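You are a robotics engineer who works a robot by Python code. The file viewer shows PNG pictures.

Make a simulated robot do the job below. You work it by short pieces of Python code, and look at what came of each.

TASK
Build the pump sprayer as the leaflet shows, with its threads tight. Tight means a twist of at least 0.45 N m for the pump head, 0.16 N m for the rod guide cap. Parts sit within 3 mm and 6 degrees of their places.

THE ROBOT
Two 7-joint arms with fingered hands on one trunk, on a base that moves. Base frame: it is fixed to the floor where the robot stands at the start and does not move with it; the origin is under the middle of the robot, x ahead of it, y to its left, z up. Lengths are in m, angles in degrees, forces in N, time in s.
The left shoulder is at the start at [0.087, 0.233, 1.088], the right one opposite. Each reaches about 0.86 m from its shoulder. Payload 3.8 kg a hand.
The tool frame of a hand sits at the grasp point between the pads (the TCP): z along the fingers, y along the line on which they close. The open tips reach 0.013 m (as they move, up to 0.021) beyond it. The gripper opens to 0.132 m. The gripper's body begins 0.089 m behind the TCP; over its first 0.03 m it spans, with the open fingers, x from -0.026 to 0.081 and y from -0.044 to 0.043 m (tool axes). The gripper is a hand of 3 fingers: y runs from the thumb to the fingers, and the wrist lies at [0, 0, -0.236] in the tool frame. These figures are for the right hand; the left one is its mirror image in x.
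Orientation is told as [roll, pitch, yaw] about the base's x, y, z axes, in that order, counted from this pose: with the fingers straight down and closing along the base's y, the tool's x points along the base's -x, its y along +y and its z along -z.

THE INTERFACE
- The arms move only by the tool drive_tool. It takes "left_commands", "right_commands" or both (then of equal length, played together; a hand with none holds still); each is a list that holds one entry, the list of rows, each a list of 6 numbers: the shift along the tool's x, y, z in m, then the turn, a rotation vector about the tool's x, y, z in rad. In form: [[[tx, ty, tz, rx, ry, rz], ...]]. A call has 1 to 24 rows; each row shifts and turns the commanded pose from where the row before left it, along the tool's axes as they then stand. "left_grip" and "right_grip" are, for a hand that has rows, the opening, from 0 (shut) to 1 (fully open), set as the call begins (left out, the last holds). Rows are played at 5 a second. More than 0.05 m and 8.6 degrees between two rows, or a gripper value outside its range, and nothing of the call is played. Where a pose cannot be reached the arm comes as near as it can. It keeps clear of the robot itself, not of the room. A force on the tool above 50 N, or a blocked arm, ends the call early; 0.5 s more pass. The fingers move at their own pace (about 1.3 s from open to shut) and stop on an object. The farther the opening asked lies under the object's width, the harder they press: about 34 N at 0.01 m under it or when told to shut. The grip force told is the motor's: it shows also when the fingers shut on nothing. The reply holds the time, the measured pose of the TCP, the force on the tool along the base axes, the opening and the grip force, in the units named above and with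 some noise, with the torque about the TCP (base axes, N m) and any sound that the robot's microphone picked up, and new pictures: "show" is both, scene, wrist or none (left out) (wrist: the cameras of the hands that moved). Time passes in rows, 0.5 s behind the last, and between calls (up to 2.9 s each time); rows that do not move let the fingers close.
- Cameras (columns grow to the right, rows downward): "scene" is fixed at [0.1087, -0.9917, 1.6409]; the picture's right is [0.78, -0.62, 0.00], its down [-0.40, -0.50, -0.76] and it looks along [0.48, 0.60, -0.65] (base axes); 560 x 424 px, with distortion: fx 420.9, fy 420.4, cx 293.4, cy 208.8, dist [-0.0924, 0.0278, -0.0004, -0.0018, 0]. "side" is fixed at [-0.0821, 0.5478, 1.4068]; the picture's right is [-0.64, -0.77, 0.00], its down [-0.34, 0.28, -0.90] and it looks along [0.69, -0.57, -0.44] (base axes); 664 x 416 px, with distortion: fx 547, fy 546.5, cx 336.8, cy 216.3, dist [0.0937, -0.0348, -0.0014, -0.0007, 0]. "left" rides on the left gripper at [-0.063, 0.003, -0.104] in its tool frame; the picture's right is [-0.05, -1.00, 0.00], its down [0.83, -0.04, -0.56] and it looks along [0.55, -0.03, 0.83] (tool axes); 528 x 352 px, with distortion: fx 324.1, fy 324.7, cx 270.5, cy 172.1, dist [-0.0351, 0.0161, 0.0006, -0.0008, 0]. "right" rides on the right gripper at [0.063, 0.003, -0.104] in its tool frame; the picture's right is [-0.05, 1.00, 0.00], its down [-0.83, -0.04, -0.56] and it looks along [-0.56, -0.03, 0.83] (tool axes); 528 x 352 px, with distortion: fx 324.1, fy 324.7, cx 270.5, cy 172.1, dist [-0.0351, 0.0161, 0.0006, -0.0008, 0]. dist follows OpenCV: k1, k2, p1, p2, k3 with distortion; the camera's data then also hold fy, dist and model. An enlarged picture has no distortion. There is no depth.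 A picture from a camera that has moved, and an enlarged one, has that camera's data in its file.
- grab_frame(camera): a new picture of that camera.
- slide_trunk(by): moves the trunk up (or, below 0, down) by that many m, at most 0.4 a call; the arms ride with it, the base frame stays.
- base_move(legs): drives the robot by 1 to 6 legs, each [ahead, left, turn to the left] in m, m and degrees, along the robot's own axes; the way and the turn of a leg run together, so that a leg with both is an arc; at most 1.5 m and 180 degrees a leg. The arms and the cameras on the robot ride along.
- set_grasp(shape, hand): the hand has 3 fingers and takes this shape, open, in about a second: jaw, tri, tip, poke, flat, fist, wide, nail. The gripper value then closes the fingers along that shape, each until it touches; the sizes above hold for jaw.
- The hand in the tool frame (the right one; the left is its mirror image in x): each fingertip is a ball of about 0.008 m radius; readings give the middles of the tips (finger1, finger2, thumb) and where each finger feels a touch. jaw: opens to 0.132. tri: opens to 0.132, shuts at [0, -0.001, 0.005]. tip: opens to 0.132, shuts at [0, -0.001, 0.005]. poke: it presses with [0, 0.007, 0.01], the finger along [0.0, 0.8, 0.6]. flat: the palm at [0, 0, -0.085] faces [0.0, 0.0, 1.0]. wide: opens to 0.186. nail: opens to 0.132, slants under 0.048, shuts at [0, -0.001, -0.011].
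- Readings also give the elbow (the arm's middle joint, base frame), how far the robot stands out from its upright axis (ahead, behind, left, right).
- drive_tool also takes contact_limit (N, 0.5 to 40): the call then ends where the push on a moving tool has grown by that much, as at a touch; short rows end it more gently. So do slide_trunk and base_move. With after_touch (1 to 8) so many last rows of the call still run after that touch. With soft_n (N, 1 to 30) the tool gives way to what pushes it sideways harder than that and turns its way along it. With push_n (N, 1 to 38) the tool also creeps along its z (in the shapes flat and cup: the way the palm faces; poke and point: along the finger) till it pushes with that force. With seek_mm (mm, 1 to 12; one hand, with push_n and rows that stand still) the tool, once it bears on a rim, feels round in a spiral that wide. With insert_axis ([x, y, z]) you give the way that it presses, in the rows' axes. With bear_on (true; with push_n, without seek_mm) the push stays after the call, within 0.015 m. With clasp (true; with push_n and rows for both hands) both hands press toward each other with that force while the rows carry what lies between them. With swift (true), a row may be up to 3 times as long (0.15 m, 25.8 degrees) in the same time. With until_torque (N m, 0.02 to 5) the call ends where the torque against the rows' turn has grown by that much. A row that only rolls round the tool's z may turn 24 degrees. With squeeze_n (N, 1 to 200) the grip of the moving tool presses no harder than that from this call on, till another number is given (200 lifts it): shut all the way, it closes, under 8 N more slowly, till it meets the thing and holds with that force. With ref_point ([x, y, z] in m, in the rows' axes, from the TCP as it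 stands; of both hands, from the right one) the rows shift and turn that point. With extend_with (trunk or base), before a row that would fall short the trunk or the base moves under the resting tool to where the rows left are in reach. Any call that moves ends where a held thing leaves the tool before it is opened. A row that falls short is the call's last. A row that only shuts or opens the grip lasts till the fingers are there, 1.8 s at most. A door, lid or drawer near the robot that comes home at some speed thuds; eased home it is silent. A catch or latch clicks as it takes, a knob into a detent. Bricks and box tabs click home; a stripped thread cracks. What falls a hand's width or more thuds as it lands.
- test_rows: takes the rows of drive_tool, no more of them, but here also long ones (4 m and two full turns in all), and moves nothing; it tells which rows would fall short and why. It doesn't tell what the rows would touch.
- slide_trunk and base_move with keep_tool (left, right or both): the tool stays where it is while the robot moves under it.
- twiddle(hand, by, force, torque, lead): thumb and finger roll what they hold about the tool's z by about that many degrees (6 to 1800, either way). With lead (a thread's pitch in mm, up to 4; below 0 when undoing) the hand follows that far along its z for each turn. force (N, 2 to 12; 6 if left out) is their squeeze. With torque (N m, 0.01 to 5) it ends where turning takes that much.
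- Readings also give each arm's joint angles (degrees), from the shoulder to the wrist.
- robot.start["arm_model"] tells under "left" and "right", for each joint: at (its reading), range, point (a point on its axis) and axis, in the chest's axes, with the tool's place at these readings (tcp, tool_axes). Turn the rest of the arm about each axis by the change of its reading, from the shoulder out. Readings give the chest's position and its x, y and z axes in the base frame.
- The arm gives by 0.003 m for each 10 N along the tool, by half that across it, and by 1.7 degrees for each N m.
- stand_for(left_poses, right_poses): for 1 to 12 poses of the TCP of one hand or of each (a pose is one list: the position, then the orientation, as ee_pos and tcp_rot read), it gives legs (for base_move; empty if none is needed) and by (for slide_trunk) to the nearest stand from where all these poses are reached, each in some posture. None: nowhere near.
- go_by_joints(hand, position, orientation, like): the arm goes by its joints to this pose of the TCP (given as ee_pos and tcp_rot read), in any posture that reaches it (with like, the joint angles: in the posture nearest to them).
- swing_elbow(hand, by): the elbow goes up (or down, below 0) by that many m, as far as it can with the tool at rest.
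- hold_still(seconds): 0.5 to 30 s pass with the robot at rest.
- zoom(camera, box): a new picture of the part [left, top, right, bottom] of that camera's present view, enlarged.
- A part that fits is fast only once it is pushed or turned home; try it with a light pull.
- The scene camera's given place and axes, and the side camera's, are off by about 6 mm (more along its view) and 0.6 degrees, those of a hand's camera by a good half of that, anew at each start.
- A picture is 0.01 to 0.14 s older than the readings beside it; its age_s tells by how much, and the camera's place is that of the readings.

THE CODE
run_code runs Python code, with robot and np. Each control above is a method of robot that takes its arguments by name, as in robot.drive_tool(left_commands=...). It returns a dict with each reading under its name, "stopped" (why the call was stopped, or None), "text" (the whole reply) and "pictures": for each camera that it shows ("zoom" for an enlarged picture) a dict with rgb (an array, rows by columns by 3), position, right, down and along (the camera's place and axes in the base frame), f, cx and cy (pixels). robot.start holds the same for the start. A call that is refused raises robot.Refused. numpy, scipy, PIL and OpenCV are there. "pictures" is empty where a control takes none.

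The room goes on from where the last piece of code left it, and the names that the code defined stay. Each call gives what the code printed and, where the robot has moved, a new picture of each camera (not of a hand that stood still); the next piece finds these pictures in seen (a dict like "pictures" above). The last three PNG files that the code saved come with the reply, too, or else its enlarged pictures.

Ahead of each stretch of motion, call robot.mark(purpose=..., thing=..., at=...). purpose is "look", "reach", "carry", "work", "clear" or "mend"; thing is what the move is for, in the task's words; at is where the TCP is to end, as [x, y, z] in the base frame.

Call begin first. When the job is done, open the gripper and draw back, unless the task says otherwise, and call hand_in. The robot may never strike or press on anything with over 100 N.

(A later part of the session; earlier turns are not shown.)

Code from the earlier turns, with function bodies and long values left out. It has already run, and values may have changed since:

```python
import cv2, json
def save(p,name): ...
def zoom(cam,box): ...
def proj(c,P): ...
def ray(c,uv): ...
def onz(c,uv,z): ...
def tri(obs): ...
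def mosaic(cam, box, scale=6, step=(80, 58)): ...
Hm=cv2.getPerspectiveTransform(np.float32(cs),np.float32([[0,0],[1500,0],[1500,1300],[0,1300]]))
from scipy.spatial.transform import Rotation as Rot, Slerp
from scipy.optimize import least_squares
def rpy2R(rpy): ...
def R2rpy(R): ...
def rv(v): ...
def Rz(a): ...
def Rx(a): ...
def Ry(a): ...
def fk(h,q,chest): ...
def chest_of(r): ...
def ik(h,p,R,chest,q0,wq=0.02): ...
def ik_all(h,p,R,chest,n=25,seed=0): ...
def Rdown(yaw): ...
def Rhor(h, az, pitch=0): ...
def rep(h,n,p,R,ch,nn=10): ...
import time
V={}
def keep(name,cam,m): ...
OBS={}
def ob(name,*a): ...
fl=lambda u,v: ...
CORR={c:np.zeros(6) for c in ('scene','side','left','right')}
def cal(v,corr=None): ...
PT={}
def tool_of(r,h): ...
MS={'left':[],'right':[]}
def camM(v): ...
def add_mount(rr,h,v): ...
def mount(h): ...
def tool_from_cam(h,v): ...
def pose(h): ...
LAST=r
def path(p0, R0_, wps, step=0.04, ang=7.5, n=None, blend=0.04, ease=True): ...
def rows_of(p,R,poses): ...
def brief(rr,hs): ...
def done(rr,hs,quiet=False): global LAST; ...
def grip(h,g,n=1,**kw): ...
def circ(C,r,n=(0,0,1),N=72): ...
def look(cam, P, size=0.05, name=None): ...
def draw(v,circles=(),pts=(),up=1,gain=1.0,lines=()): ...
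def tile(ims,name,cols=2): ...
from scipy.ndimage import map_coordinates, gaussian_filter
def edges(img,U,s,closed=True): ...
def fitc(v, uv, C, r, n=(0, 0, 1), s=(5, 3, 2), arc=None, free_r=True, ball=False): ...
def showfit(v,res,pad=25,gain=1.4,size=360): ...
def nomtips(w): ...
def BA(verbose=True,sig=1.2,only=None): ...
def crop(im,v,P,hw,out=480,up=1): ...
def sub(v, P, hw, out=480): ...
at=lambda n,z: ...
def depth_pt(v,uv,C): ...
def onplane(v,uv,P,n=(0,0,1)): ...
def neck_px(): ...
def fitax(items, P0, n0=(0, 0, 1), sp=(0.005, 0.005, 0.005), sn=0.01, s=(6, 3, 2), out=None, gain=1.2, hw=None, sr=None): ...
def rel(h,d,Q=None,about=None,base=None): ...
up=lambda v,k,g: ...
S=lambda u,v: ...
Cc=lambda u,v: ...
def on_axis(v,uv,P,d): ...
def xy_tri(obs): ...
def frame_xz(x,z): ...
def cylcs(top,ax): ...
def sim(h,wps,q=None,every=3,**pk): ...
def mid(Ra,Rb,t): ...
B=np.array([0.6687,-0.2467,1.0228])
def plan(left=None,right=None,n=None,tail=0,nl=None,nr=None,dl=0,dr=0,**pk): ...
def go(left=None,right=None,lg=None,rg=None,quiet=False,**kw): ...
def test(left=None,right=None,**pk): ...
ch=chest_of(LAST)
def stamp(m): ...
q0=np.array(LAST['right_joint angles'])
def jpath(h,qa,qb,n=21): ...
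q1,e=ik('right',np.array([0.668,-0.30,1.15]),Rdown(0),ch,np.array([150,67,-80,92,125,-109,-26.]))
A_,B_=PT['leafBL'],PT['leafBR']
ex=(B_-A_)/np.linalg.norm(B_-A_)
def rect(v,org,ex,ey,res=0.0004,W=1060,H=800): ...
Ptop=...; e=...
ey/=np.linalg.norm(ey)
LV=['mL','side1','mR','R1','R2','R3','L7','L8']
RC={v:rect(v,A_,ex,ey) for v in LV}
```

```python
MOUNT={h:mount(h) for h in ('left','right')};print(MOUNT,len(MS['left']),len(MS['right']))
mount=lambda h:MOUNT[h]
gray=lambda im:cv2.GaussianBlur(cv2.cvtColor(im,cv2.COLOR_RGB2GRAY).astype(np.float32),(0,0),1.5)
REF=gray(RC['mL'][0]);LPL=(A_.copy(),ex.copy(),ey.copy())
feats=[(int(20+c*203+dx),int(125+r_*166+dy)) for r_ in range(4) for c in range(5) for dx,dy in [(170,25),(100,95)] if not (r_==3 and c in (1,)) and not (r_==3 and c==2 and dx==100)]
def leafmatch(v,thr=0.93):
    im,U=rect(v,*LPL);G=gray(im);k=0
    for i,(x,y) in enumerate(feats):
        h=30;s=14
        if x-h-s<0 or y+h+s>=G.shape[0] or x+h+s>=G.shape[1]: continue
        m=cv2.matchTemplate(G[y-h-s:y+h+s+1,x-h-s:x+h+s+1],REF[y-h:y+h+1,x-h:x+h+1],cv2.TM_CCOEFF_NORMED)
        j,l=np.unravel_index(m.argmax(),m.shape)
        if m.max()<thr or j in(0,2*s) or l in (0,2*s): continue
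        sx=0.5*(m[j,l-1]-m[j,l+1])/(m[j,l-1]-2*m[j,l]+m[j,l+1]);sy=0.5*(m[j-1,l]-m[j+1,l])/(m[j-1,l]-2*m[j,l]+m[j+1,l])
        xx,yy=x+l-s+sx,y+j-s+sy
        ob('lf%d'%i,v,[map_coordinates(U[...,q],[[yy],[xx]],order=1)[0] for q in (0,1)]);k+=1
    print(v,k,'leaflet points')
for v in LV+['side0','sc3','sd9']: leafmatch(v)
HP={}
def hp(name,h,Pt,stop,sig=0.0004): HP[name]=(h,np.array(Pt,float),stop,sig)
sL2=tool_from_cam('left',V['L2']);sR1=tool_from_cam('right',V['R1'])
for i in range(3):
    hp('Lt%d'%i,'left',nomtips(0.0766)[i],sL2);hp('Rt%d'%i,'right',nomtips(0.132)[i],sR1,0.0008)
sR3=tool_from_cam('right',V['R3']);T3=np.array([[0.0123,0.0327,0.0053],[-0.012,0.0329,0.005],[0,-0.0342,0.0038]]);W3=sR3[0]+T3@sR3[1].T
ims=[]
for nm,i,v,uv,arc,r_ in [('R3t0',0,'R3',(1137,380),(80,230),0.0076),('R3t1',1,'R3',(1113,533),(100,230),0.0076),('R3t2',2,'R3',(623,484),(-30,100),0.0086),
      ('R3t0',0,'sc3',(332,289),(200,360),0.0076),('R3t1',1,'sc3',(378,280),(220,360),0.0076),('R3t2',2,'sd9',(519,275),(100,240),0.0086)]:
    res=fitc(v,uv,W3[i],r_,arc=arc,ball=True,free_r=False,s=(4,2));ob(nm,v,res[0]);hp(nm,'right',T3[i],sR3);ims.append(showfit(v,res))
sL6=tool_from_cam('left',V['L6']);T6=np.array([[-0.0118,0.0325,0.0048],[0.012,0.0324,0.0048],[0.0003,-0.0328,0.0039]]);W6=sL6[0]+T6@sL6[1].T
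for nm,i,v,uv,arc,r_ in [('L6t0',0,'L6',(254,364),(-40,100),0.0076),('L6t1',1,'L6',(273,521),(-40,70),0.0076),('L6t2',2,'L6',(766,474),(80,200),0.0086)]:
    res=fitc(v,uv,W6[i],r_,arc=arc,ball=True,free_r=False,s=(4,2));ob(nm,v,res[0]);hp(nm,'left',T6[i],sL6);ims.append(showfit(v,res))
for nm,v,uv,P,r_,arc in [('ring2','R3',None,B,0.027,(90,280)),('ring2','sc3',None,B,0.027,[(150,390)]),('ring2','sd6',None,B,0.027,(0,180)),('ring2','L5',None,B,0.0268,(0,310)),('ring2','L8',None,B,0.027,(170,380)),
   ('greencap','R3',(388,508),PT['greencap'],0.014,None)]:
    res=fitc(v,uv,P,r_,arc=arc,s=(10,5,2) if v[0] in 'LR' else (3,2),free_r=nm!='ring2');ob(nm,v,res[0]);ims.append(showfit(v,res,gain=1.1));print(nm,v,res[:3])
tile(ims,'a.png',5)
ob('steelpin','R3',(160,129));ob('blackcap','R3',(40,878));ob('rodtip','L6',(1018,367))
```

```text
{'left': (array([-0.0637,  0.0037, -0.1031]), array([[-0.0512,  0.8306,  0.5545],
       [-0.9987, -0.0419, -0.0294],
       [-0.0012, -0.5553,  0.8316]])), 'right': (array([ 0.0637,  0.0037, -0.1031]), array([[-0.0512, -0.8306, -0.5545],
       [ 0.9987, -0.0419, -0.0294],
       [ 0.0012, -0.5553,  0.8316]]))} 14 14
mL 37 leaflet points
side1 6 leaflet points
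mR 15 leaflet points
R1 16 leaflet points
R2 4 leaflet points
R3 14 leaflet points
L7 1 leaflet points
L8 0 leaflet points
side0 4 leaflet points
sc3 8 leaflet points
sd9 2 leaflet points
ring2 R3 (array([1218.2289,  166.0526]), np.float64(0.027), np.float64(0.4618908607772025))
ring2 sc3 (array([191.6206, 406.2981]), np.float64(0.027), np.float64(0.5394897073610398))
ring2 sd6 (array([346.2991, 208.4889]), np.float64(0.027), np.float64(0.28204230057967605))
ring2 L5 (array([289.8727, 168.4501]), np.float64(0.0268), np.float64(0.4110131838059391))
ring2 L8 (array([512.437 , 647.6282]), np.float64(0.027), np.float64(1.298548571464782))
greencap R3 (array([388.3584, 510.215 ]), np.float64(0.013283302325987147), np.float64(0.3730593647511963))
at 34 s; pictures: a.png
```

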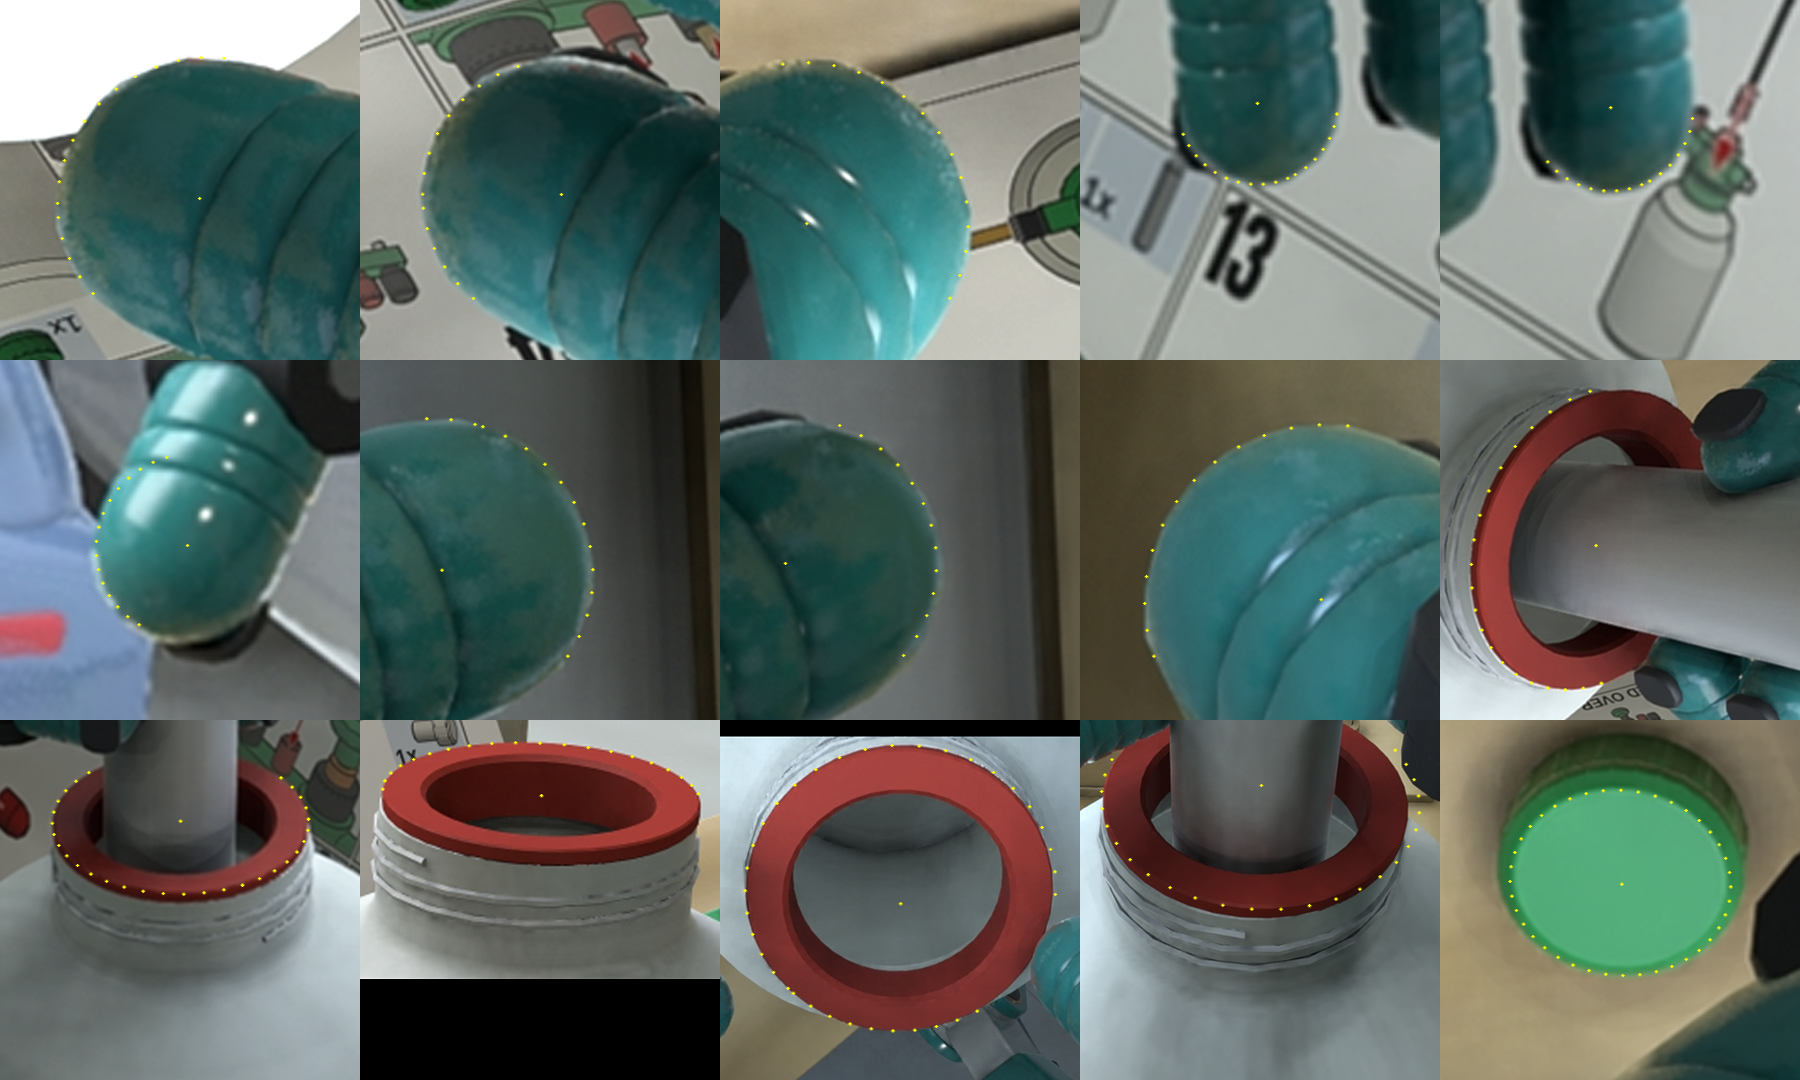

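```python
del OBS['ring2']['L8'],OBS['ring2']['R3'];OBS['trayL_fl'].pop('sc2')
MOUNT={'left':(np.array([-0.0633,0.0032,-0.1038]),MOUNT['left'][1]),'right':(np.array([0.0633,0.0032,-0.1038]),MOUNT['right'][1])}
sL2=tool_from_cam('left',V['L2']);sR1=tool_from_cam('right',V['R1']);sR3=tool_from_cam('right',V['R3']);sL6=tool_from_cam('left',V['L6'])
for n in HP: HP[n]=HP[n][:2]+({'Lt':sL2,'Rt':sR1,'R3':sR3,'L6':sL6}[n[:2]],HP[n][3])
from scipy.sparse import lil_matrix
def BA(verbose=True,sig=1.0,only=None):
    cams=list(CORR);names=[n for n in OBS if len(OBS[n])>=2 or n in HP]
    stops=[]
    def sid(h,T):
        for i,(hh,TT) in enumerate(stops):
            if hh==h and np.linalg.norm(TT[0]-T[0])<0.0003 and Rot.from_matrix(TT[1].T@T[1]).magnitude()<0.002: return i
        stops.append((h,T));return len(stops)-1
    views=sorted({v for n in names for v in OBS[n]})
    vs={v:sid(V[v]['cam'],tool_from_cam(V[v]['cam'],V[v])) for v in views if V[v]['cam'] in('left','right')}
    ns={n:sid(HP[n][0],HP[n][2]) for n in names if n in HP}
    P0=[HP[n][2][0]+HP[n][2][1]@HP[n][1] if n in HP else tri([(cal(v),uv) for v,uv in OBS[n].items()])[0] for n in names]
    n0=24+3*len(names);x0=np.r_[np.concatenate([CORR[c] for c in cams]),np.ravel(P0),np.zeros(6*len(stops))]
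    byv={v:[i for i,n in enumerate(names) if v in OBS[n]] for v in views}
    UV={v:np.array([OBS[names[i]][v] for i in byv[v]]) for v in views}
    SG={v:np.array([0.5 if names[i].startswith('lf') else (2.0 if names[i] in HP and V[v]['cam'] in('left','right') else 1.2) for i in byv[v]])[:,None] for v in views}
    def f(x,det=False):
        corr={c:x[6*i:6*i+6] for i,c in enumerate(cams)};Pn=x[24:n0].reshape(-1,3);St=x[n0:].reshape(-1,6);Q=Rot.from_rotvec(St[:,:3]).as_matrix()
        res=[];D={}
        for v in views:
            c=cal(v,corr)
            if v in vs:
                j=vs[v];p=stops[j][1][0];c['position']=p+St[j,3:]+Q[j]@(c['position']-p)
                for k in('right','down','along'): c[k]=Q[j]@c[k]
            e=proj(c,Pn[byv[v]])-UV[v];res.append((e/SG[v]).ravel()/sig)
            if det:
                for i,ee in zip(byv[v],e): D[names[i],v]=ee
        for c in cams:
            s=1 if c in('scene','side') else 0.55
            res.append(corr[c][:3]/np.radians(0.45*s));res.append(corr[c][3:]/(np.array([0.004,0.004,0.007])*s))
        res.append((St/np.r_[[np.radians(0.08)]*3,[0.0007]*3]).ravel())
        for i,n in enumerate(names):
            if n in HP:
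                j=ns[n];h,Pt,(p,R),sg=HP[n];res.append((Pn[i]-(p+St[j,3:]+Q[j]@R@Pt))/sg)
        return D if det else np.concatenate(res)
    s=least_squares(f,x0,x_scale=0.001,loss='soft_l1',f_scale=2,max_nfev=15)
    cov=np.linalg.inv(s.jac.T@s.jac);sd=np.sqrt(np.diag(cov))
    for i,c in enumerate(cams):
        CORR[c]=s.x[6*i:6*i+6].copy()
        if verbose: print(c,np.degrees(CORR[c][:3]).round(2),(CORR[c][3:]*1000).round(1),'sd',np.degrees(sd[6*i:6*i+3]).round(2),(sd[6*i+3:6*i+6]*1000).round(1))
    D=f(s.x,True);St=s.x[n0:].reshape(-1,6)
    for j,(h,T) in enumerate(stops): print('stop',[v for v in vs if vs[v]==j],np.degrees(St[j,:3]).round(2),(St[j,3:]*1000).round(1))
    print('leaflet rms',np.sqrt(np.mean([D[k]@D[k] for k in D if k[0].startswith('lf')])).round(2))
    for i,n in enumerate(names):
        PT[n]=s.x[24+3*i:27+3*i].copy()
        if verbose and not n.startswith('lf') and (only is None or n in only): print(n,PT[n],'sd',(sd[24+3*i:27+3*i]*1000).round(1),{v:round(float(np.linalg.norm(D[n,v])),1) for v in OBS[n]})
t0=time.time();BA();print(time.time()-t0)
```

```text
code46:42: RuntimeWarning: invalid value encountered in sqrt
  cov=np.linalg.inv(s.jac.T@s.jac);sd=np.sqrt(np.diag(cov))
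scene [ 0.05  0.43 -0.45] [-2.9 -4.3  7. ] sd [ nan  nan 0.07] [0.2 nan 5. ]
side [ 0.33 -0.01 -0.61] [-3.9 -6.3 -2.1] sd [0.12 0.12  nan] [2.3 2.3 4.4]
left [-0.04 -0.58  0.08] [1.6 1.5 1.8] sd [0.15 0.15 0.12] [0.4 0.5 0.6]
right [-0.25 -0.06 -0.23] [-5.5 -0.3 -4.7] sd [0.09 0.08 0.08] [0.6 0.3 0.8]
stop ['L1'] [0. 0. 0.] [0. 0. 0.]
stop ['L2'] [0. 0. 0.] [0. 0. 0.]
stop ['L3'] [0. 0. 0.] [0. 0. 0.]
stop ['L5'] [0. 0. 0.] [0. 0. 0.]
stop ['L6'] [0. 0. 0.] [0. 0. 0.]
stop ['L7'] [0. 0. 0.] [0. 0. 0.]
stop ['R1'] [0. 0. 0.] [0. 0. 0.]
stop ['R2'] [0. 0. 0.] [0. 0. 0.]
stop ['R3'] [0. 0. 0.] [0. 0. 0.]
stop ['mR', 'mR2'] [0. 0. 0.] [0. 0. 0.]
leaflet rms 1.14
steelpin [ 0.6275 -0.4963  0.8782] sd [0.6 1.5 1.3] {'mT': 0.5, 'mT2': 0.4, 'mR2': 3.8, 'R1': 1.7, 'R3': 1.6}
brasspin [ 0.6357 -0.6052  0.8785] sd [0.8 2.  1.4] {'mT': 0.0, 'mT2': 0.8, 'R1': 1.0}
insert [ 0.6432 -0.7199  0.8694] sd [1.  2.6 1.6] {'mT': 0.7, 'mT2': 0.7, 'mR2': 4.0, 'R1': 2.6}
redcap [ 0.6718 -0.7977  0.8751] sd [1.3 2.9 1.8] {'mT': 0.6, 'mT2': 0.4}
nozzle [ 0.8812 -0.7785  0.882 ] sd [2.2 2.7 2. ] {'mT': 0.3, 'mT2': 0.3}
greencap [ 0.762  -0.4791  0.8643] sd [1.1 1.4 1.5] {'mT': 1.4, 'mT2': 0.9, 'mR2': 0.8, 'R1': 1.3, 'R3': 1.5}
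blacksock [ 0.8278 -0.4915  0.9142] sd [1.4 1.4 1.4] {'mT': 0.3, 'mT2': 2.6, 'mR2': 3.4, 'R1': 1.8}
redsock [ 0.8293 -0.5255  0.9147] sd [1.5 1.6 1.5] {'mT': 0.6, 'mR2': 1.8, 'R1': 1.8}
head [ 0.8307 -0.5716  0.9139] sd [1.5 1.8 1.5] {'mT': 1.0, 'mT2': 1.0, 'R1': 1.5}
blackcap [ 0.8693 -0.6413  0.8717] sd [1.7 2.1 1.7] {'mT': 0.6, 'R1': 1.1, 'R3': 2.2}
bottle [ 0.6719 -0.244   1.0198] sd [0.4 0.5 0.6] {'mS2': 0.5, 'mT2': 0.4, 'mR': 1.3, 'L1': 3.6, 'L3': 2.5}
orange [0.5828 0.1414 0.8558] sd [0.8 1.1 1.1] {'mS': 1.6, 'mS2': 0.5, 'sc1': 1.1, 'L1': 1.9}
yellow [0.631  0.0804 0.8671] sd [0.6 0.9 1. ] {'mS': 0.2, 'mS2': 0.7, 'sc1': 0.3, 'L1': 1.1}
blue [0.5906 0.0603 0.8682] sd [0.8 0.9 1. ] {'mS': 0.9, 'sc1': 1.2, 'L1': 1.3}
peg1 [0.6295 0.1041 0.8554] sd [0.7 1.  1.1] {'mS': 0.4, 'L1': 0.5}
peg2 [0.608  0.3033 0.8529] sd [0.9 1.6 1.1] {'mS': 0.9, 'sc1': 0.9, 'L2': 0.7, 'sc2': 1.2}
spring [0.7455 0.0986 0.8695] sd [0.6 1.1 1.1] {'mS': 1.9, 'mS2': 0.6, 'sc1': 0.7}
rodtip [0.7319 0.2429 0.8626] sd [0.6 1.4 1. ] {'mS': 2.4, 'mS2': 0.5, 'sc1': 0.3, 'sc2': 0.5, 'L6': 6.8}
diptip [0.8048 0.3769 0.8736] sd [0.8 2.2 1. ] {'mS': 0.3, 'mS2': 0.1, 'sc1': 0.1}
ring [0.6088 0.2519 0.8564] sd [0.8 1.3 1.1] {'mS': 0.3, 'sc1': 0.2, 'L2': 0.7, 'sc2': 0.3}
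guidecap [0.8334 0.083  0.8652] sd [0.9 1.2 1.2] {'mS': 0.3, 'mS2': 0.2}
leafBR [ 0.7637 -0.4037  0.847 ] sd [1.2 1.1 1.8] {'mT': 2.3, 'mR2': 2.2, 'R1': 2.4, 'mR': 2.6}
leafBL [0.7552 0.0146 0.8438] sd [1.2 1.4 1.6] {'mS2': 0.7, 'sc1': 0.3, 'mR': 0.7}
handle_sock [ 0.7141 -0.6194  0.8679] sd [1.2 2.1 1.7] {'mT2': 1.3, 'R1': 1.4}
Lt0 [0.6479 0.2793 0.9182] sd [0.7 1.1 0.7] {'L2': 12.8, 'sc2': 3.8}
Lt1 [0.6309 0.2962 0.9181] sd [0.7 1.1 0.7] {'L2': 3.8, 'sc2': 1.3}
Lt2 [0.5732 0.2216 0.919 ] sd [0.7 1.1 0.7] {'L2': 11.3}
Rt1 [ 0.6062 -0.3719  1.1515] sd [0.6 1.  0.8] {'R1': 12.1}
Rt0 [ 0.6302 -0.3719  1.1514] sd [0.7 1.  0.8] {'R1': 8.9}
Rt2 [ 0.6184 -0.5209  1.1519] sd [0.7 1.3 0.9] {'R1': 4.4}
trayL_fl [0.5587 0.4101 0.8466] sd [1.1 2.  1.1] {'L2': 1.5, 'mS': 1.4}
R3t0 [ 0.6689 -0.3385  1.1213] sd [0.6 0.7 0.6] {'R3': 11.5, 'sc3': 7.6}
R3t1 [ 0.693  -0.3397  1.1186] sd [0.6 0.7 0.6] {'R3': 7.3, 'sc3': 6.3}
R3t2 [ 0.6752 -0.4027  1.0999] sd [0.5 0.8 0.6] {'R3': 10.6, 'sd9': 10.4}
L6t0 [0.8188 0.2374 0.9351] sd [0.7 0.8 0.8] {'L6': 11.7}
L6t1 [0.8179 0.2612 0.935 ] sd [0.7 0.8 0.8] {'L6': 2.3}
L6t2 [0.7589 0.2473 0.9082] sd [0.6 0.8 0.8] {'L6': 8.4}
ring2 [ 0.6696 -0.2476  1.0222] sd [0.5 0.6 0.6] {'sc3': 1.3, 'sd6': 3.0, 'L5': 4.3}
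1.286006212234497
at 34 s; pictures: none, as the robot has not moved
```

```python
import types,inspect
_ls=least_squares
def gn(f,x0,it=6,k=2.0):
    x=x0.copy()
    for i in range(it):
        r0=f(x);J=np.stack([(f(x+1e-6*e)-r0)/1e-6 for e in np.eye(len(x))],1)
        w=np.ones(len(r0)) if i==0 else 1/np.sqrt(np.sqrt(1+(r0/k)**2))
        dx=np.linalg.lstsq(J*w[:,None],-r0*w,rcond=None)[0];x+=dx
    return types.SimpleNamespace(x=x,jac=J*w[:,None])
def least_squares(f,x0,**kw):
    if kw.get('max_nfev')==15: return gn(f,x0)
    return _ls(f,x0,**kw)
t0=time.time();BA();print(time.time()-t0)
```

```text
scene [ 0.15  0.36 -0.34] [-1.1 -0.5  6.5] sd [0.09 0.06 0.09] [1.3 1.7 1.6]
side [ 0.25 -0.04 -0.47] [-3.3 -6.7 -0.3] sd [0.12 0.09 0.08] [1.9 2.2 1.7]
left [-0.01 -0.37  0.09] [1.4 0.7 0.9] sd [0.13 0.13 0.11] [0.4 0.4 0.5]
right [-0.16  0.08 -0.06] [-6.9 -0.4 -3.3] sd [0.1  0.08 0.07] [0.3 0.4 0.5]
stop ['L1'] [ 0.02 -0.   -0.05] [-0.7  1.3 -0.5]
stop ['L2'] [ 0.   -0.01  0.01] [-0.3  0.8  0. ]
stop ['L3'] [-0. -0. -0.] [ 0.3 -0.7 -0.3]
stop ['L5'] [-0.  0. -0.] [-0.7 -0.1  0.2]
stop ['L6'] [-0.  0.  0.] [-0.1 -0.3 -0.1]
stop ['L7'] [0.01 0.01 0.  ] [-0.1  0.1 -0.1]
stop ['R1'] [ 0.05  0.01 -0.04] [-0.  -0.7 -0.1]
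stop ['R2'] [-0.01 -0.03 -0.01] [ 0.2 -0.2  0.5]
stop ['R3'] [-0.07 -0.02  0.01] [ 0.2 -0.2  0.8]
stop ['mR', 'mR2'] [0.04 0.01 0.04] [ 0.9  0.2 -0.7]
leaflet rms 0.58
steelpin [ 0.6278 -0.4966  0.8752] sd [0.6 0.6 0.7] {'mT': 0.5, 'mT2': 0.8, 'mR2': 0.9, 'R1': 0.7, 'R3': 0.6}
brasspin [ 0.6359 -0.6059  0.8753] sd [0.7 0.7 0.8] {'mT': 0.2, 'mT2': 0.3, 'R1': 0.4}
insert [ 0.6436 -0.7204  0.8655] sd [0.8 0.9 0.9] {'mT': 0.3, 'mT2': 0.4, 'mR2': 0.2, 'R1': 0.6}
redcap [ 0.6723 -0.7985  0.8709] sd [1.  1.  1.1] {'mT': 0.5, 'mT2': 0.7}
nozzle [ 0.8818 -0.7795  0.8781] sd [1.2 1.  1.3] {'mT': 0.3, 'mT2': 0.3}
greencap [ 0.7627 -0.4794  0.8611] sd [0.7 0.6 0.8] {'mT': 1.4, 'mT2': 1.6, 'mR2': 1.7, 'R1': 0.6, 'R3': 2.0}
blacksock [ 0.8284 -0.4922  0.9111] sd [0.8 0.6 0.9] {'mT': 0.3, 'mT2': 2.5, 'mR2': 1.1, 'R1': 1.0}
redsock [ 0.8304 -0.5261  0.9111] sd [0.9 0.7 1. ] {'mT': 0.2, 'mR2': 0.1, 'R1': 0.3}
head [ 0.8312 -0.5726  0.9107] sd [0.8 0.7 1. ] {'mT': 0.6, 'mT2': 0.5, 'R1': 0.8}
blackcap [ 0.8698 -0.6422  0.8686] sd [0.9 0.8 1.1] {'mT': 0.4, 'R1': 1.8, 'R3': 0.8}
bottle [ 0.6723 -0.2446  1.0179] sd [0.4 0.4 0.5] {'mS2': 0.2, 'mT2': 0.6, 'mR': 0.4, 'L1': 0.8, 'L3': 0.6}
orange [0.5829 0.1417 0.8549] sd [0.6 0.6 0.8] {'mS': 0.8, 'mS2': 0.8, 'sc1': 1.3, 'L1': 1.1}
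yellow [0.6313 0.0806 0.8662] sd [0.6 0.6 0.7] {'mS': 0.3, 'mS2': 0.8, 'sc1': 0.2, 'L1': 0.5}
blue [0.591  0.0606 0.8676] sd [0.6 0.6 0.7] {'mS': 0.5, 'sc1': 1.8, 'L1': 1.1}
peg1 [0.6299 0.1043 0.8547] sd [0.7 0.6 0.8] {'mS': 0.0, 'L1': 0.0}
peg2 [0.6081 0.3031 0.853 ] sd [0.6 0.7 0.9] {'mS': 1.1, 'sc1': 1.1, 'L2': 0.6, 'sc2': 0.9}
spring [0.7459 0.0985 0.8688] sd [0.7 0.7 0.8] {'mS': 1.2, 'mS2': 0.8, 'sc1': 0.9}
rodtip [0.7317 0.2422 0.8625] sd [0.6 0.7 0.9] {'mS': 0.9, 'mS2': 0.6, 'sc1': 0.6, 'sc2': 0.4, 'L6': 0.1}
diptip [0.8049 0.3765 0.8738] sd [0.9 0.9 1.1] {'mS': 0.4, 'mS2': 0.4, 'sc1': 0.3}
ring [0.609  0.2518 0.8563] sd [0.6 0.6 0.8] {'mS': 0.1, 'sc1': 0.4, 'L2': 0.1, 'sc2': 0.1}
guidecap [0.8337 0.0827 0.8643] sd [0.9 0.7 1. ] {'mS': 0.3, 'mS2': 0.4}
leafBR [ 0.7648 -0.4036  0.8433] sd [0.9 0.6 1. ] {'mT': 2.5, 'mR2': 1.6, 'R1': 1.5, 'mR': 1.8}
leafBL [0.7557 0.0148 0.8429] sd [1.3 1.4 1.5] {'mS2': 1.2, 'sc1': 0.4, 'mR': 0.9}
handle_sock [ 0.7146 -0.6205  0.8643] sd [0.9 1.  1.1] {'mT2': 0.5, 'R1': 0.5}
Lt0 [0.6473 0.2804 0.9184] sd [0.6 0.6 0.7] {'L2': 0.9, 'sc2': 0.8}
Lt1 [0.6308 0.2969 0.918 ] sd [0.6 0.6 0.7] {'L2': 0.8, 'sc2': 0.1}
Lt2 [0.5729 0.2226 0.9191] sd [0.6 0.6 0.7] {'L2': 0.7}
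Rt1 [ 0.6067 -0.3728  1.1516] sd [0.6 0.6 0.8] {'R1': 0.4}
Rt0 [ 0.6304 -0.373   1.1513] sd [0.6 0.6 0.7] {'R1': 0.3}
Rt2 [ 0.6184 -0.5217  1.1518] sd [0.6 0.7 0.8] {'R1': 0.1}
trayL_fl [0.5589 0.4097 0.8468] sd [0.8 0.9 0.9] {'L2': 0.4, 'mS': 0.4}
R3t0 [ 0.6698 -0.3389  1.1222] sd [0.5 0.5 0.5] {'R3': 1.3, 'sc3': 0.6}
R3t1 [ 0.6931 -0.34    1.1192] sd [0.5 0.5 0.5] {'R3': 1.2, 'sc3': 0.2}
R3t2 [ 0.6754 -0.4025  1.101 ] sd [0.4 0.5 0.5] {'R3': 1.8, 'sd9': 0.8}
L6t0 [0.8185 0.2374 0.935 ] sd [0.6 0.6 0.8] {'L6': 1.0}
L6t1 [0.8179 0.2606 0.9347] sd [0.6 0.7 0.8] {'L6': 1.4}
L6t2 [0.7589 0.247  0.9081] sd [0.6 0.6 0.8] {'L6': 0.4}
ring2 [ 0.6695 -0.2482  1.0204] sd [0.4 0.5 0.5] {'sc3': 0.7, 'sd6': 0.3, 'L5': 0.3}
5.840190649032593
at 34 s; pictures: none, as the robot has not moved
```

```python
B=PT['ring2'].copy();ims=[]
ctop,cax=fitax([('sc3',0,0.0137,(0,180)),('sc3',0,0.012,None),('sd9',0,0.0137,(0,180)),('sd9',0,0.012,None),('sc3',-0.0155,0.026,(150,390)),('sd9',-0.0155,0.026,[(130,230),(-50,50)])],[0.671,-0.247,1.119],sn=0.3,s=(6,3,2),out=ims,sr=0.3,gain=1)
tile(ims,'a.png')
Rr=Rdown(0)
w=[([0.673,-0.31,1.146],mid(pose('right')[1],Rr,0.6)),(ctop+[0,-0.001,0.028],Rr)]
sim('right',w,every=1);t=test(right=w)
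```

```text
fit [ 0.6709 -0.2454  1.12  ] axis [ 0.0122 -0.0214  0.9997] tilt 1.4 err [0.39, 0.48, 0.48, 0.64, 0.7, 1.19] ('dr', array([-0.65,  0.48, -0.93,  1.14, -0.18, -0.08]))
0 [ 0.677 -0.355  1.123] [ 120.   76.  -48.   93.  124. -112.  -26.] elbow [ 0.53 -0.6   1.18] wrist [ 0.7  -0.42  1.35] err 0.0
1 [ 0.675 -0.325  1.136] [ 127.   70.  -53.   93.  122. -114.  -22.] elbow [ 0.55 -0.57  1.2 ] wrist [ 0.69 -0.37  1.37] err 0.0
2 [ 0.673 -0.294  1.144] [ 134.   65.  -59.   92.  121. -114.  -20.] elbow [ 0.56 -0.54  1.22] wrist [ 0.68 -0.32  1.38] err 0.0
3 [ 0.671 -0.261  1.148] [ 139.   59.  -64.   90.  120. -114.  -18.] elbow [ 0.57 -0.51  1.24] wrist [ 0.67 -0.27  1.38] err 0.0
4 [ 0.671 -0.246  1.148] [ 141.   56.  -66.   89.  119. -114.  -17.] elbow [ 0.57 -0.49  1.25] wrist [ 0.67 -0.25  1.38] err 0.0
5 rows; every row is in reach
right fingertips at the last pose, as now bent (base frame): [[0.659, -0.215, 1.144], [0.683, -0.215, 1.144], [0.671, -0.282, 1.145]]
at 34 s; pictures: scene, side, a.png
```

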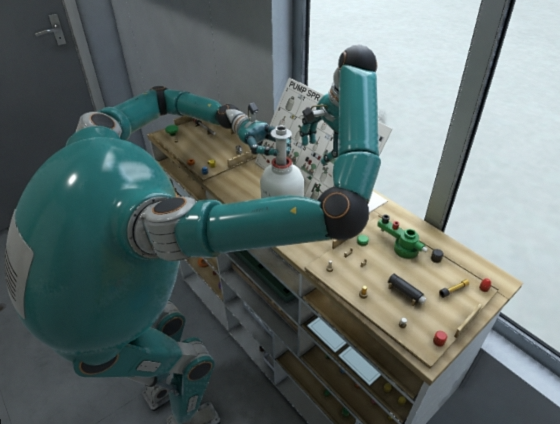

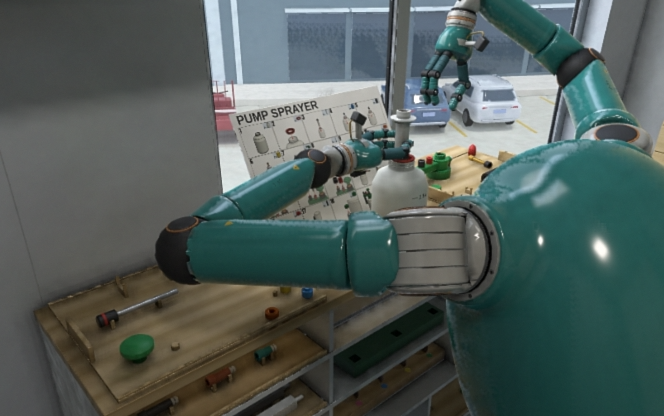

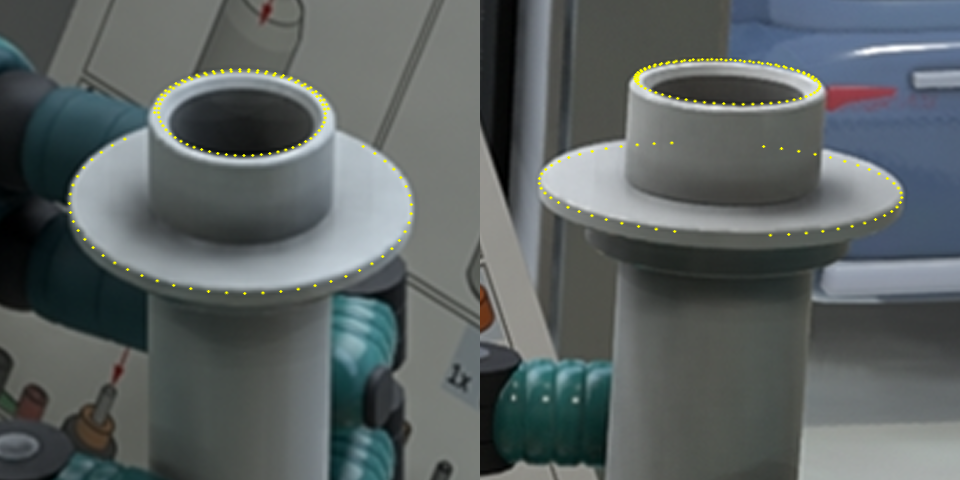

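```python
rr=go(right=w)
z=stamp(look('right',ctop,0.05,'R4'));ims=[]
p,R=pose('right')
c2,a2=fitax([('R4',0,0.013,(200,340)),('R4',-0.0015,0.011,(200,340)),('R4',-0.0015,0.011,(20,160)),('R4',-0.015,0.026,(0,180))],ctop,sp=(0.004,0.004,0.0005),sn=0.3,s=(10,5,2),out=ims,sr=0.2,gain=1)
print('in tool',R.T@(c2-p))
tile(ims+[draw(z,cylcs(ctop,np.array([0,0,1.])))],'a.png')
```

```text
t 35.4 stopped: None
  right p [ 0.6723 -0.2459  1.1496] rpy [-0.  -0.1 -0. ] F [0.9, 0.1, 0.4] M [0.04, 0.0, 0.0] w 0.049 gf 0.0 q [146.7, 58.1, -74.7, 88.3, 123.0, -109.9, -20.4]
   tips [[0.0127, 0.0325, 0.0059], [-0.012, 0.033, 0.005], [-0.0004, -0.0346, 0.0036]]
  | left_touch: [[-0.0131, 0.0125, 0.0045], [0.0117, 0.0132, 0.0046], [0.0003, -0.0142, 0.004]]
  | right joints allow a turn about the tool's z of: [200.0, -150.0]
fit [ 0.6715 -0.2443  1.1196] axis [ 0.0002 -0.0105  0.9999] tilt 0.6 err [0.27, 0.22, 0.07, 0.69] ('dr', array([-1.  , -0.07,  0.04, -0.05]))
in tool [0.0008 0.0016 0.03  ]
at 35 s; pictures: scene, right, left, side, a.png
```

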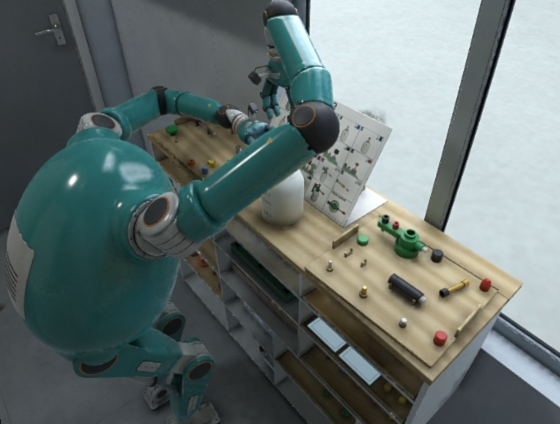

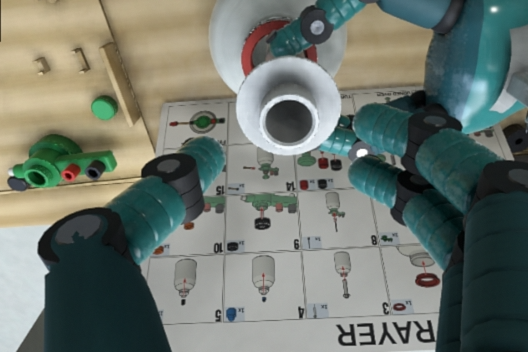

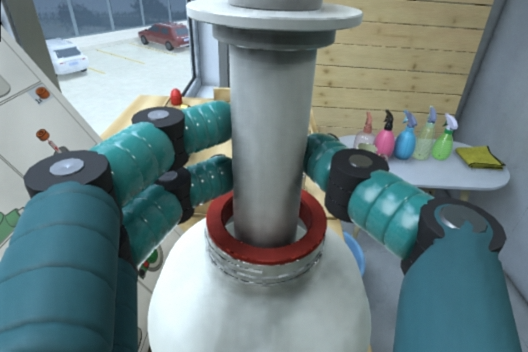

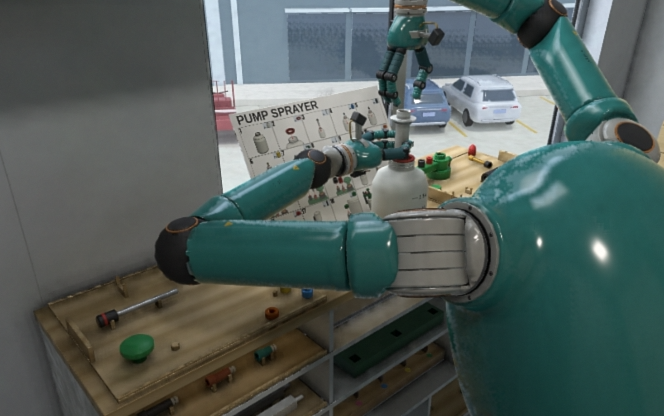

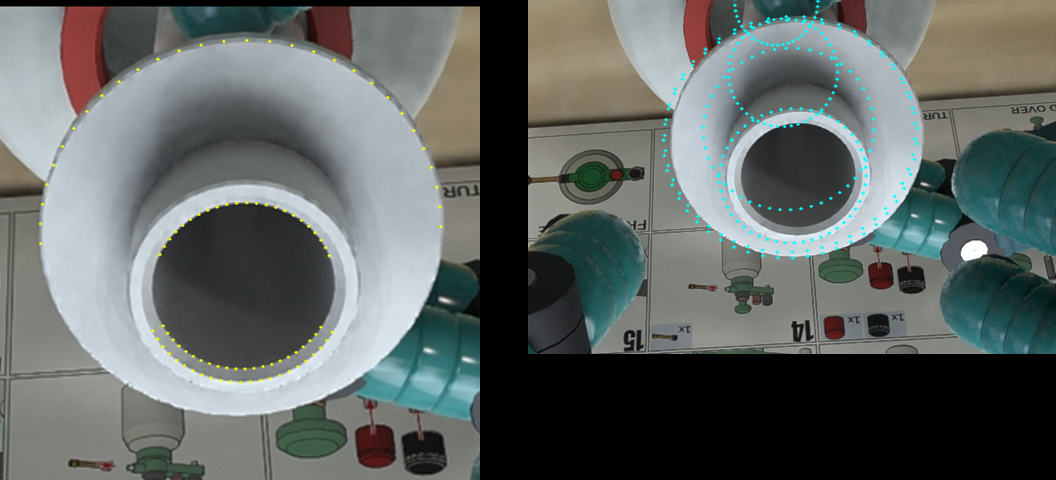

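```python
p,R=pose('right')
rr=go(right=[(p+R@[0.0008,0,0.0298],R)],n=3)
rr=grip('right',0.0,squeeze_n=14)
save(draw(look('side',ctop,0.07),up=1.5),'a.png')
```

```text
t 36.4 stopped: None
  right p [ 0.6683 -0.2472  1.1183] rpy [ 0.1 -0.1  0.1] F [-0.2, 0.8, 0.7] M [0.0, 0.02, 0.05] w 0.049 gf 0.0 q [143.6, 59.7, -74.5, 94.2, 121.9, -106.3, -18.2]
   tips [[0.0127, 0.0325, 0.0059], [-0.012, 0.033, 0.005], [-0.0004, -0.0346, 0.0036]]
  | left_touch: [[-0.0121, 0.0129, 0.0044], [0.011, 0.0128, 0.0042], [0.0008, -0.0138, 0.0038]]
  | right joints allow a turn about the tool's z of: [200.0, -150.0]
t 37.8 stopped: None
  right p [ 0.6682 -0.2449  1.119 ] rpy [ 0.2 -0.1  0.1] F [-0.2, 2.0, -0.6] M [0.15, 0.0, -0.02] w 0.029 gf 13.9 q [143.6, 59.7, -74.4, 94.1, 121.9, -106.2, -18.2]
   tips [[0.0116, 0.0241, 0.0064], [-0.0113, 0.0249, 0.0049], [0.0003, -0.0207, 0.0044]]
  | left_mean force: [0.03, -0.61, -0.61]
  | left_touch: [[-0.0116, 0.0127, 0.0045], [0.0104, 0.0126, 0.0041], [0.0003, -0.0139, 0.0042]]
  | right_mean force: [0.0, 0.33, 0.08]
  | right_touch: [[0.0077, 0.0245, 0.0152], [-0.007, 0.0241, 0.0134], [0.0002, -0.0151, 0.0039]]
  | right joints allow a turn about the tool's z of: [200.0, -150.0]
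at 38 s; pictures: scene, right, left, side, a.png
```

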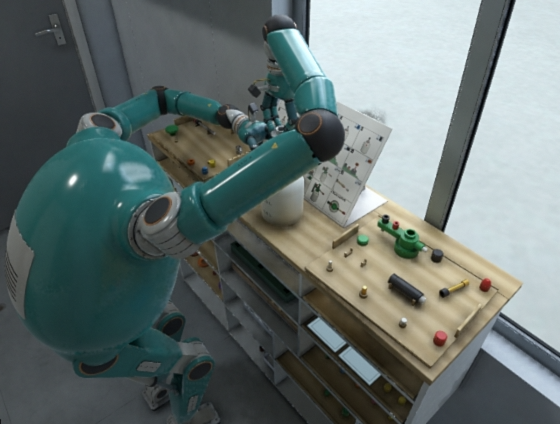

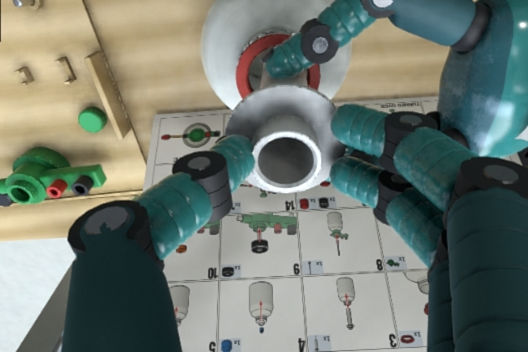

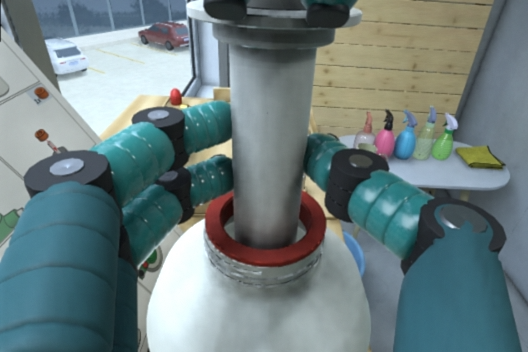

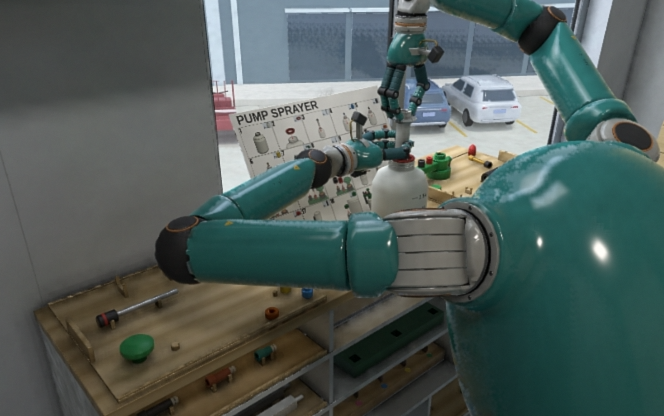

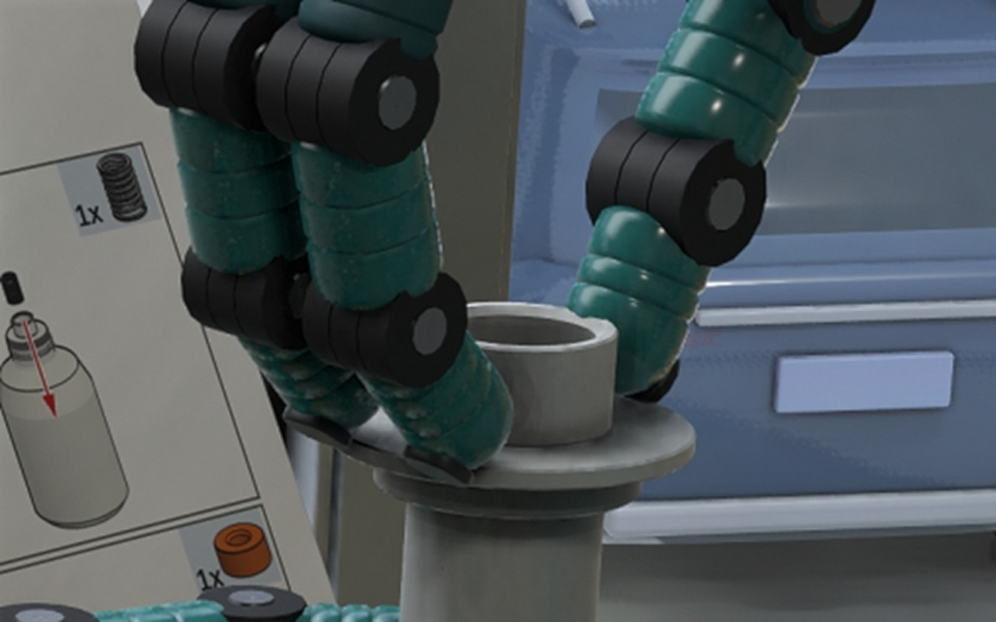

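```python
z=stamp(look('right',ctop,0.04,'R5'));ims=[]
p,R=pose('right');print(p,LAST['right_ee_pos'],fk('right',LAST['right_joint angles'],chest_of(LAST))[0],LAST['chest position'])
c2,a2=fitax([('R5',0,0.012,(200,340)),('R5',-0.0012,0.011,(200,340)),('R5',-0.0012,0.011,(20,160)),('R5',-0.015,0.026,(20,140))],p+R@[0,0.001,0],sp=(0.004,0.004,0.004),sn=0.3,s=(14,6,2),out=ims,sr=0.02,gain=1)
print('in tool',R.T@(c2-p))
tile(ims+[draw(look('left',ctop-[0,0,0.015],0.04),gain=1.3)],'a.png')
```

```text
[ 0.6682 -0.2449  1.119 ] [0.6693, -0.2467, 1.1187] [ 0.6687 -0.2466  1.1205] [0.2644, -0.1498, 1.0744]
fit [ 0.6654 -0.2451  1.1252] axis [0.0242 0.1157 0.993 ] tilt 6.8 err [0.39, 0.26, 1.01, 0.88] ('dr', array([ 0.01, -0.01,  0.  ,  0.  ]))
in tool [ 0.0029 -0.0001 -0.0062]
at 38 s; pictures: a.png
```

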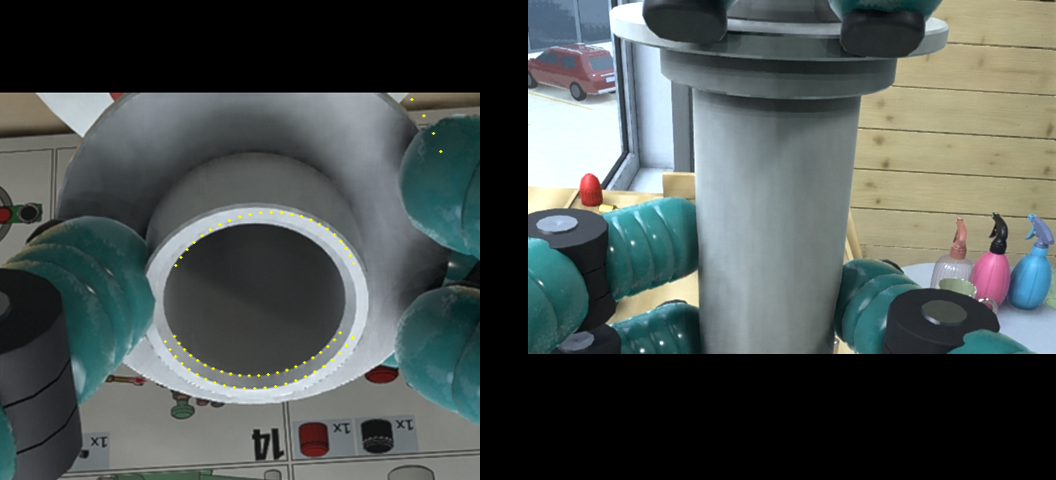

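```python
robot.mark(purpose='mend',thing='pump cylinder',at=list(p+[0,0,0.002]))
w=[rel('right',[0.0012,0,0.001],Rx(2.4),p+R@[0,-0.015,0.004])]
rr=go(right=w,n=2,rg=0.3,quiet=True)
rr=grip('right',0.0,squeeze_n=14)
save(draw(look('side',ctop,0.07),up=1.5),'a.png')
```

```text
t 40.0 stopped: None
  right p [ 0.6708 -0.2461  1.1209] rpy [2.3 0.2 0.1] F [-0.1, 0.0, 0.7] M [0.04, -0.04, 0.0] w 0.0187 gf 10.0 q [142.8, 60.8, -73.6, 93.9, 122.3, -105.2, -19.1]
   tips [[0.0118, 0.019, 0.006], [-0.0122, 0.0175, 0.0048], [0.0003, -0.0187, 0.0046]]
  | left_mean force: [0.22, 0.15, -0.76]
  | left_touch: [[-0.0128, 0.014, 0.0046], [0.0107, 0.0124, 0.0041], [0.0006, -0.0137, 0.0039]]
  | right_mean force: [0.11, -0.14, 0.12]
  | right_touch: [[0.0094, 0.0134, 0.0055], [-0.0077, 0.0127, 0.0043], [0.0001, -0.0115, 0.004]]
  | right joints allow a turn about the tool's z of: [200.0, -150.0]
at 40 s; pictures: scene, right, side, a.png
```

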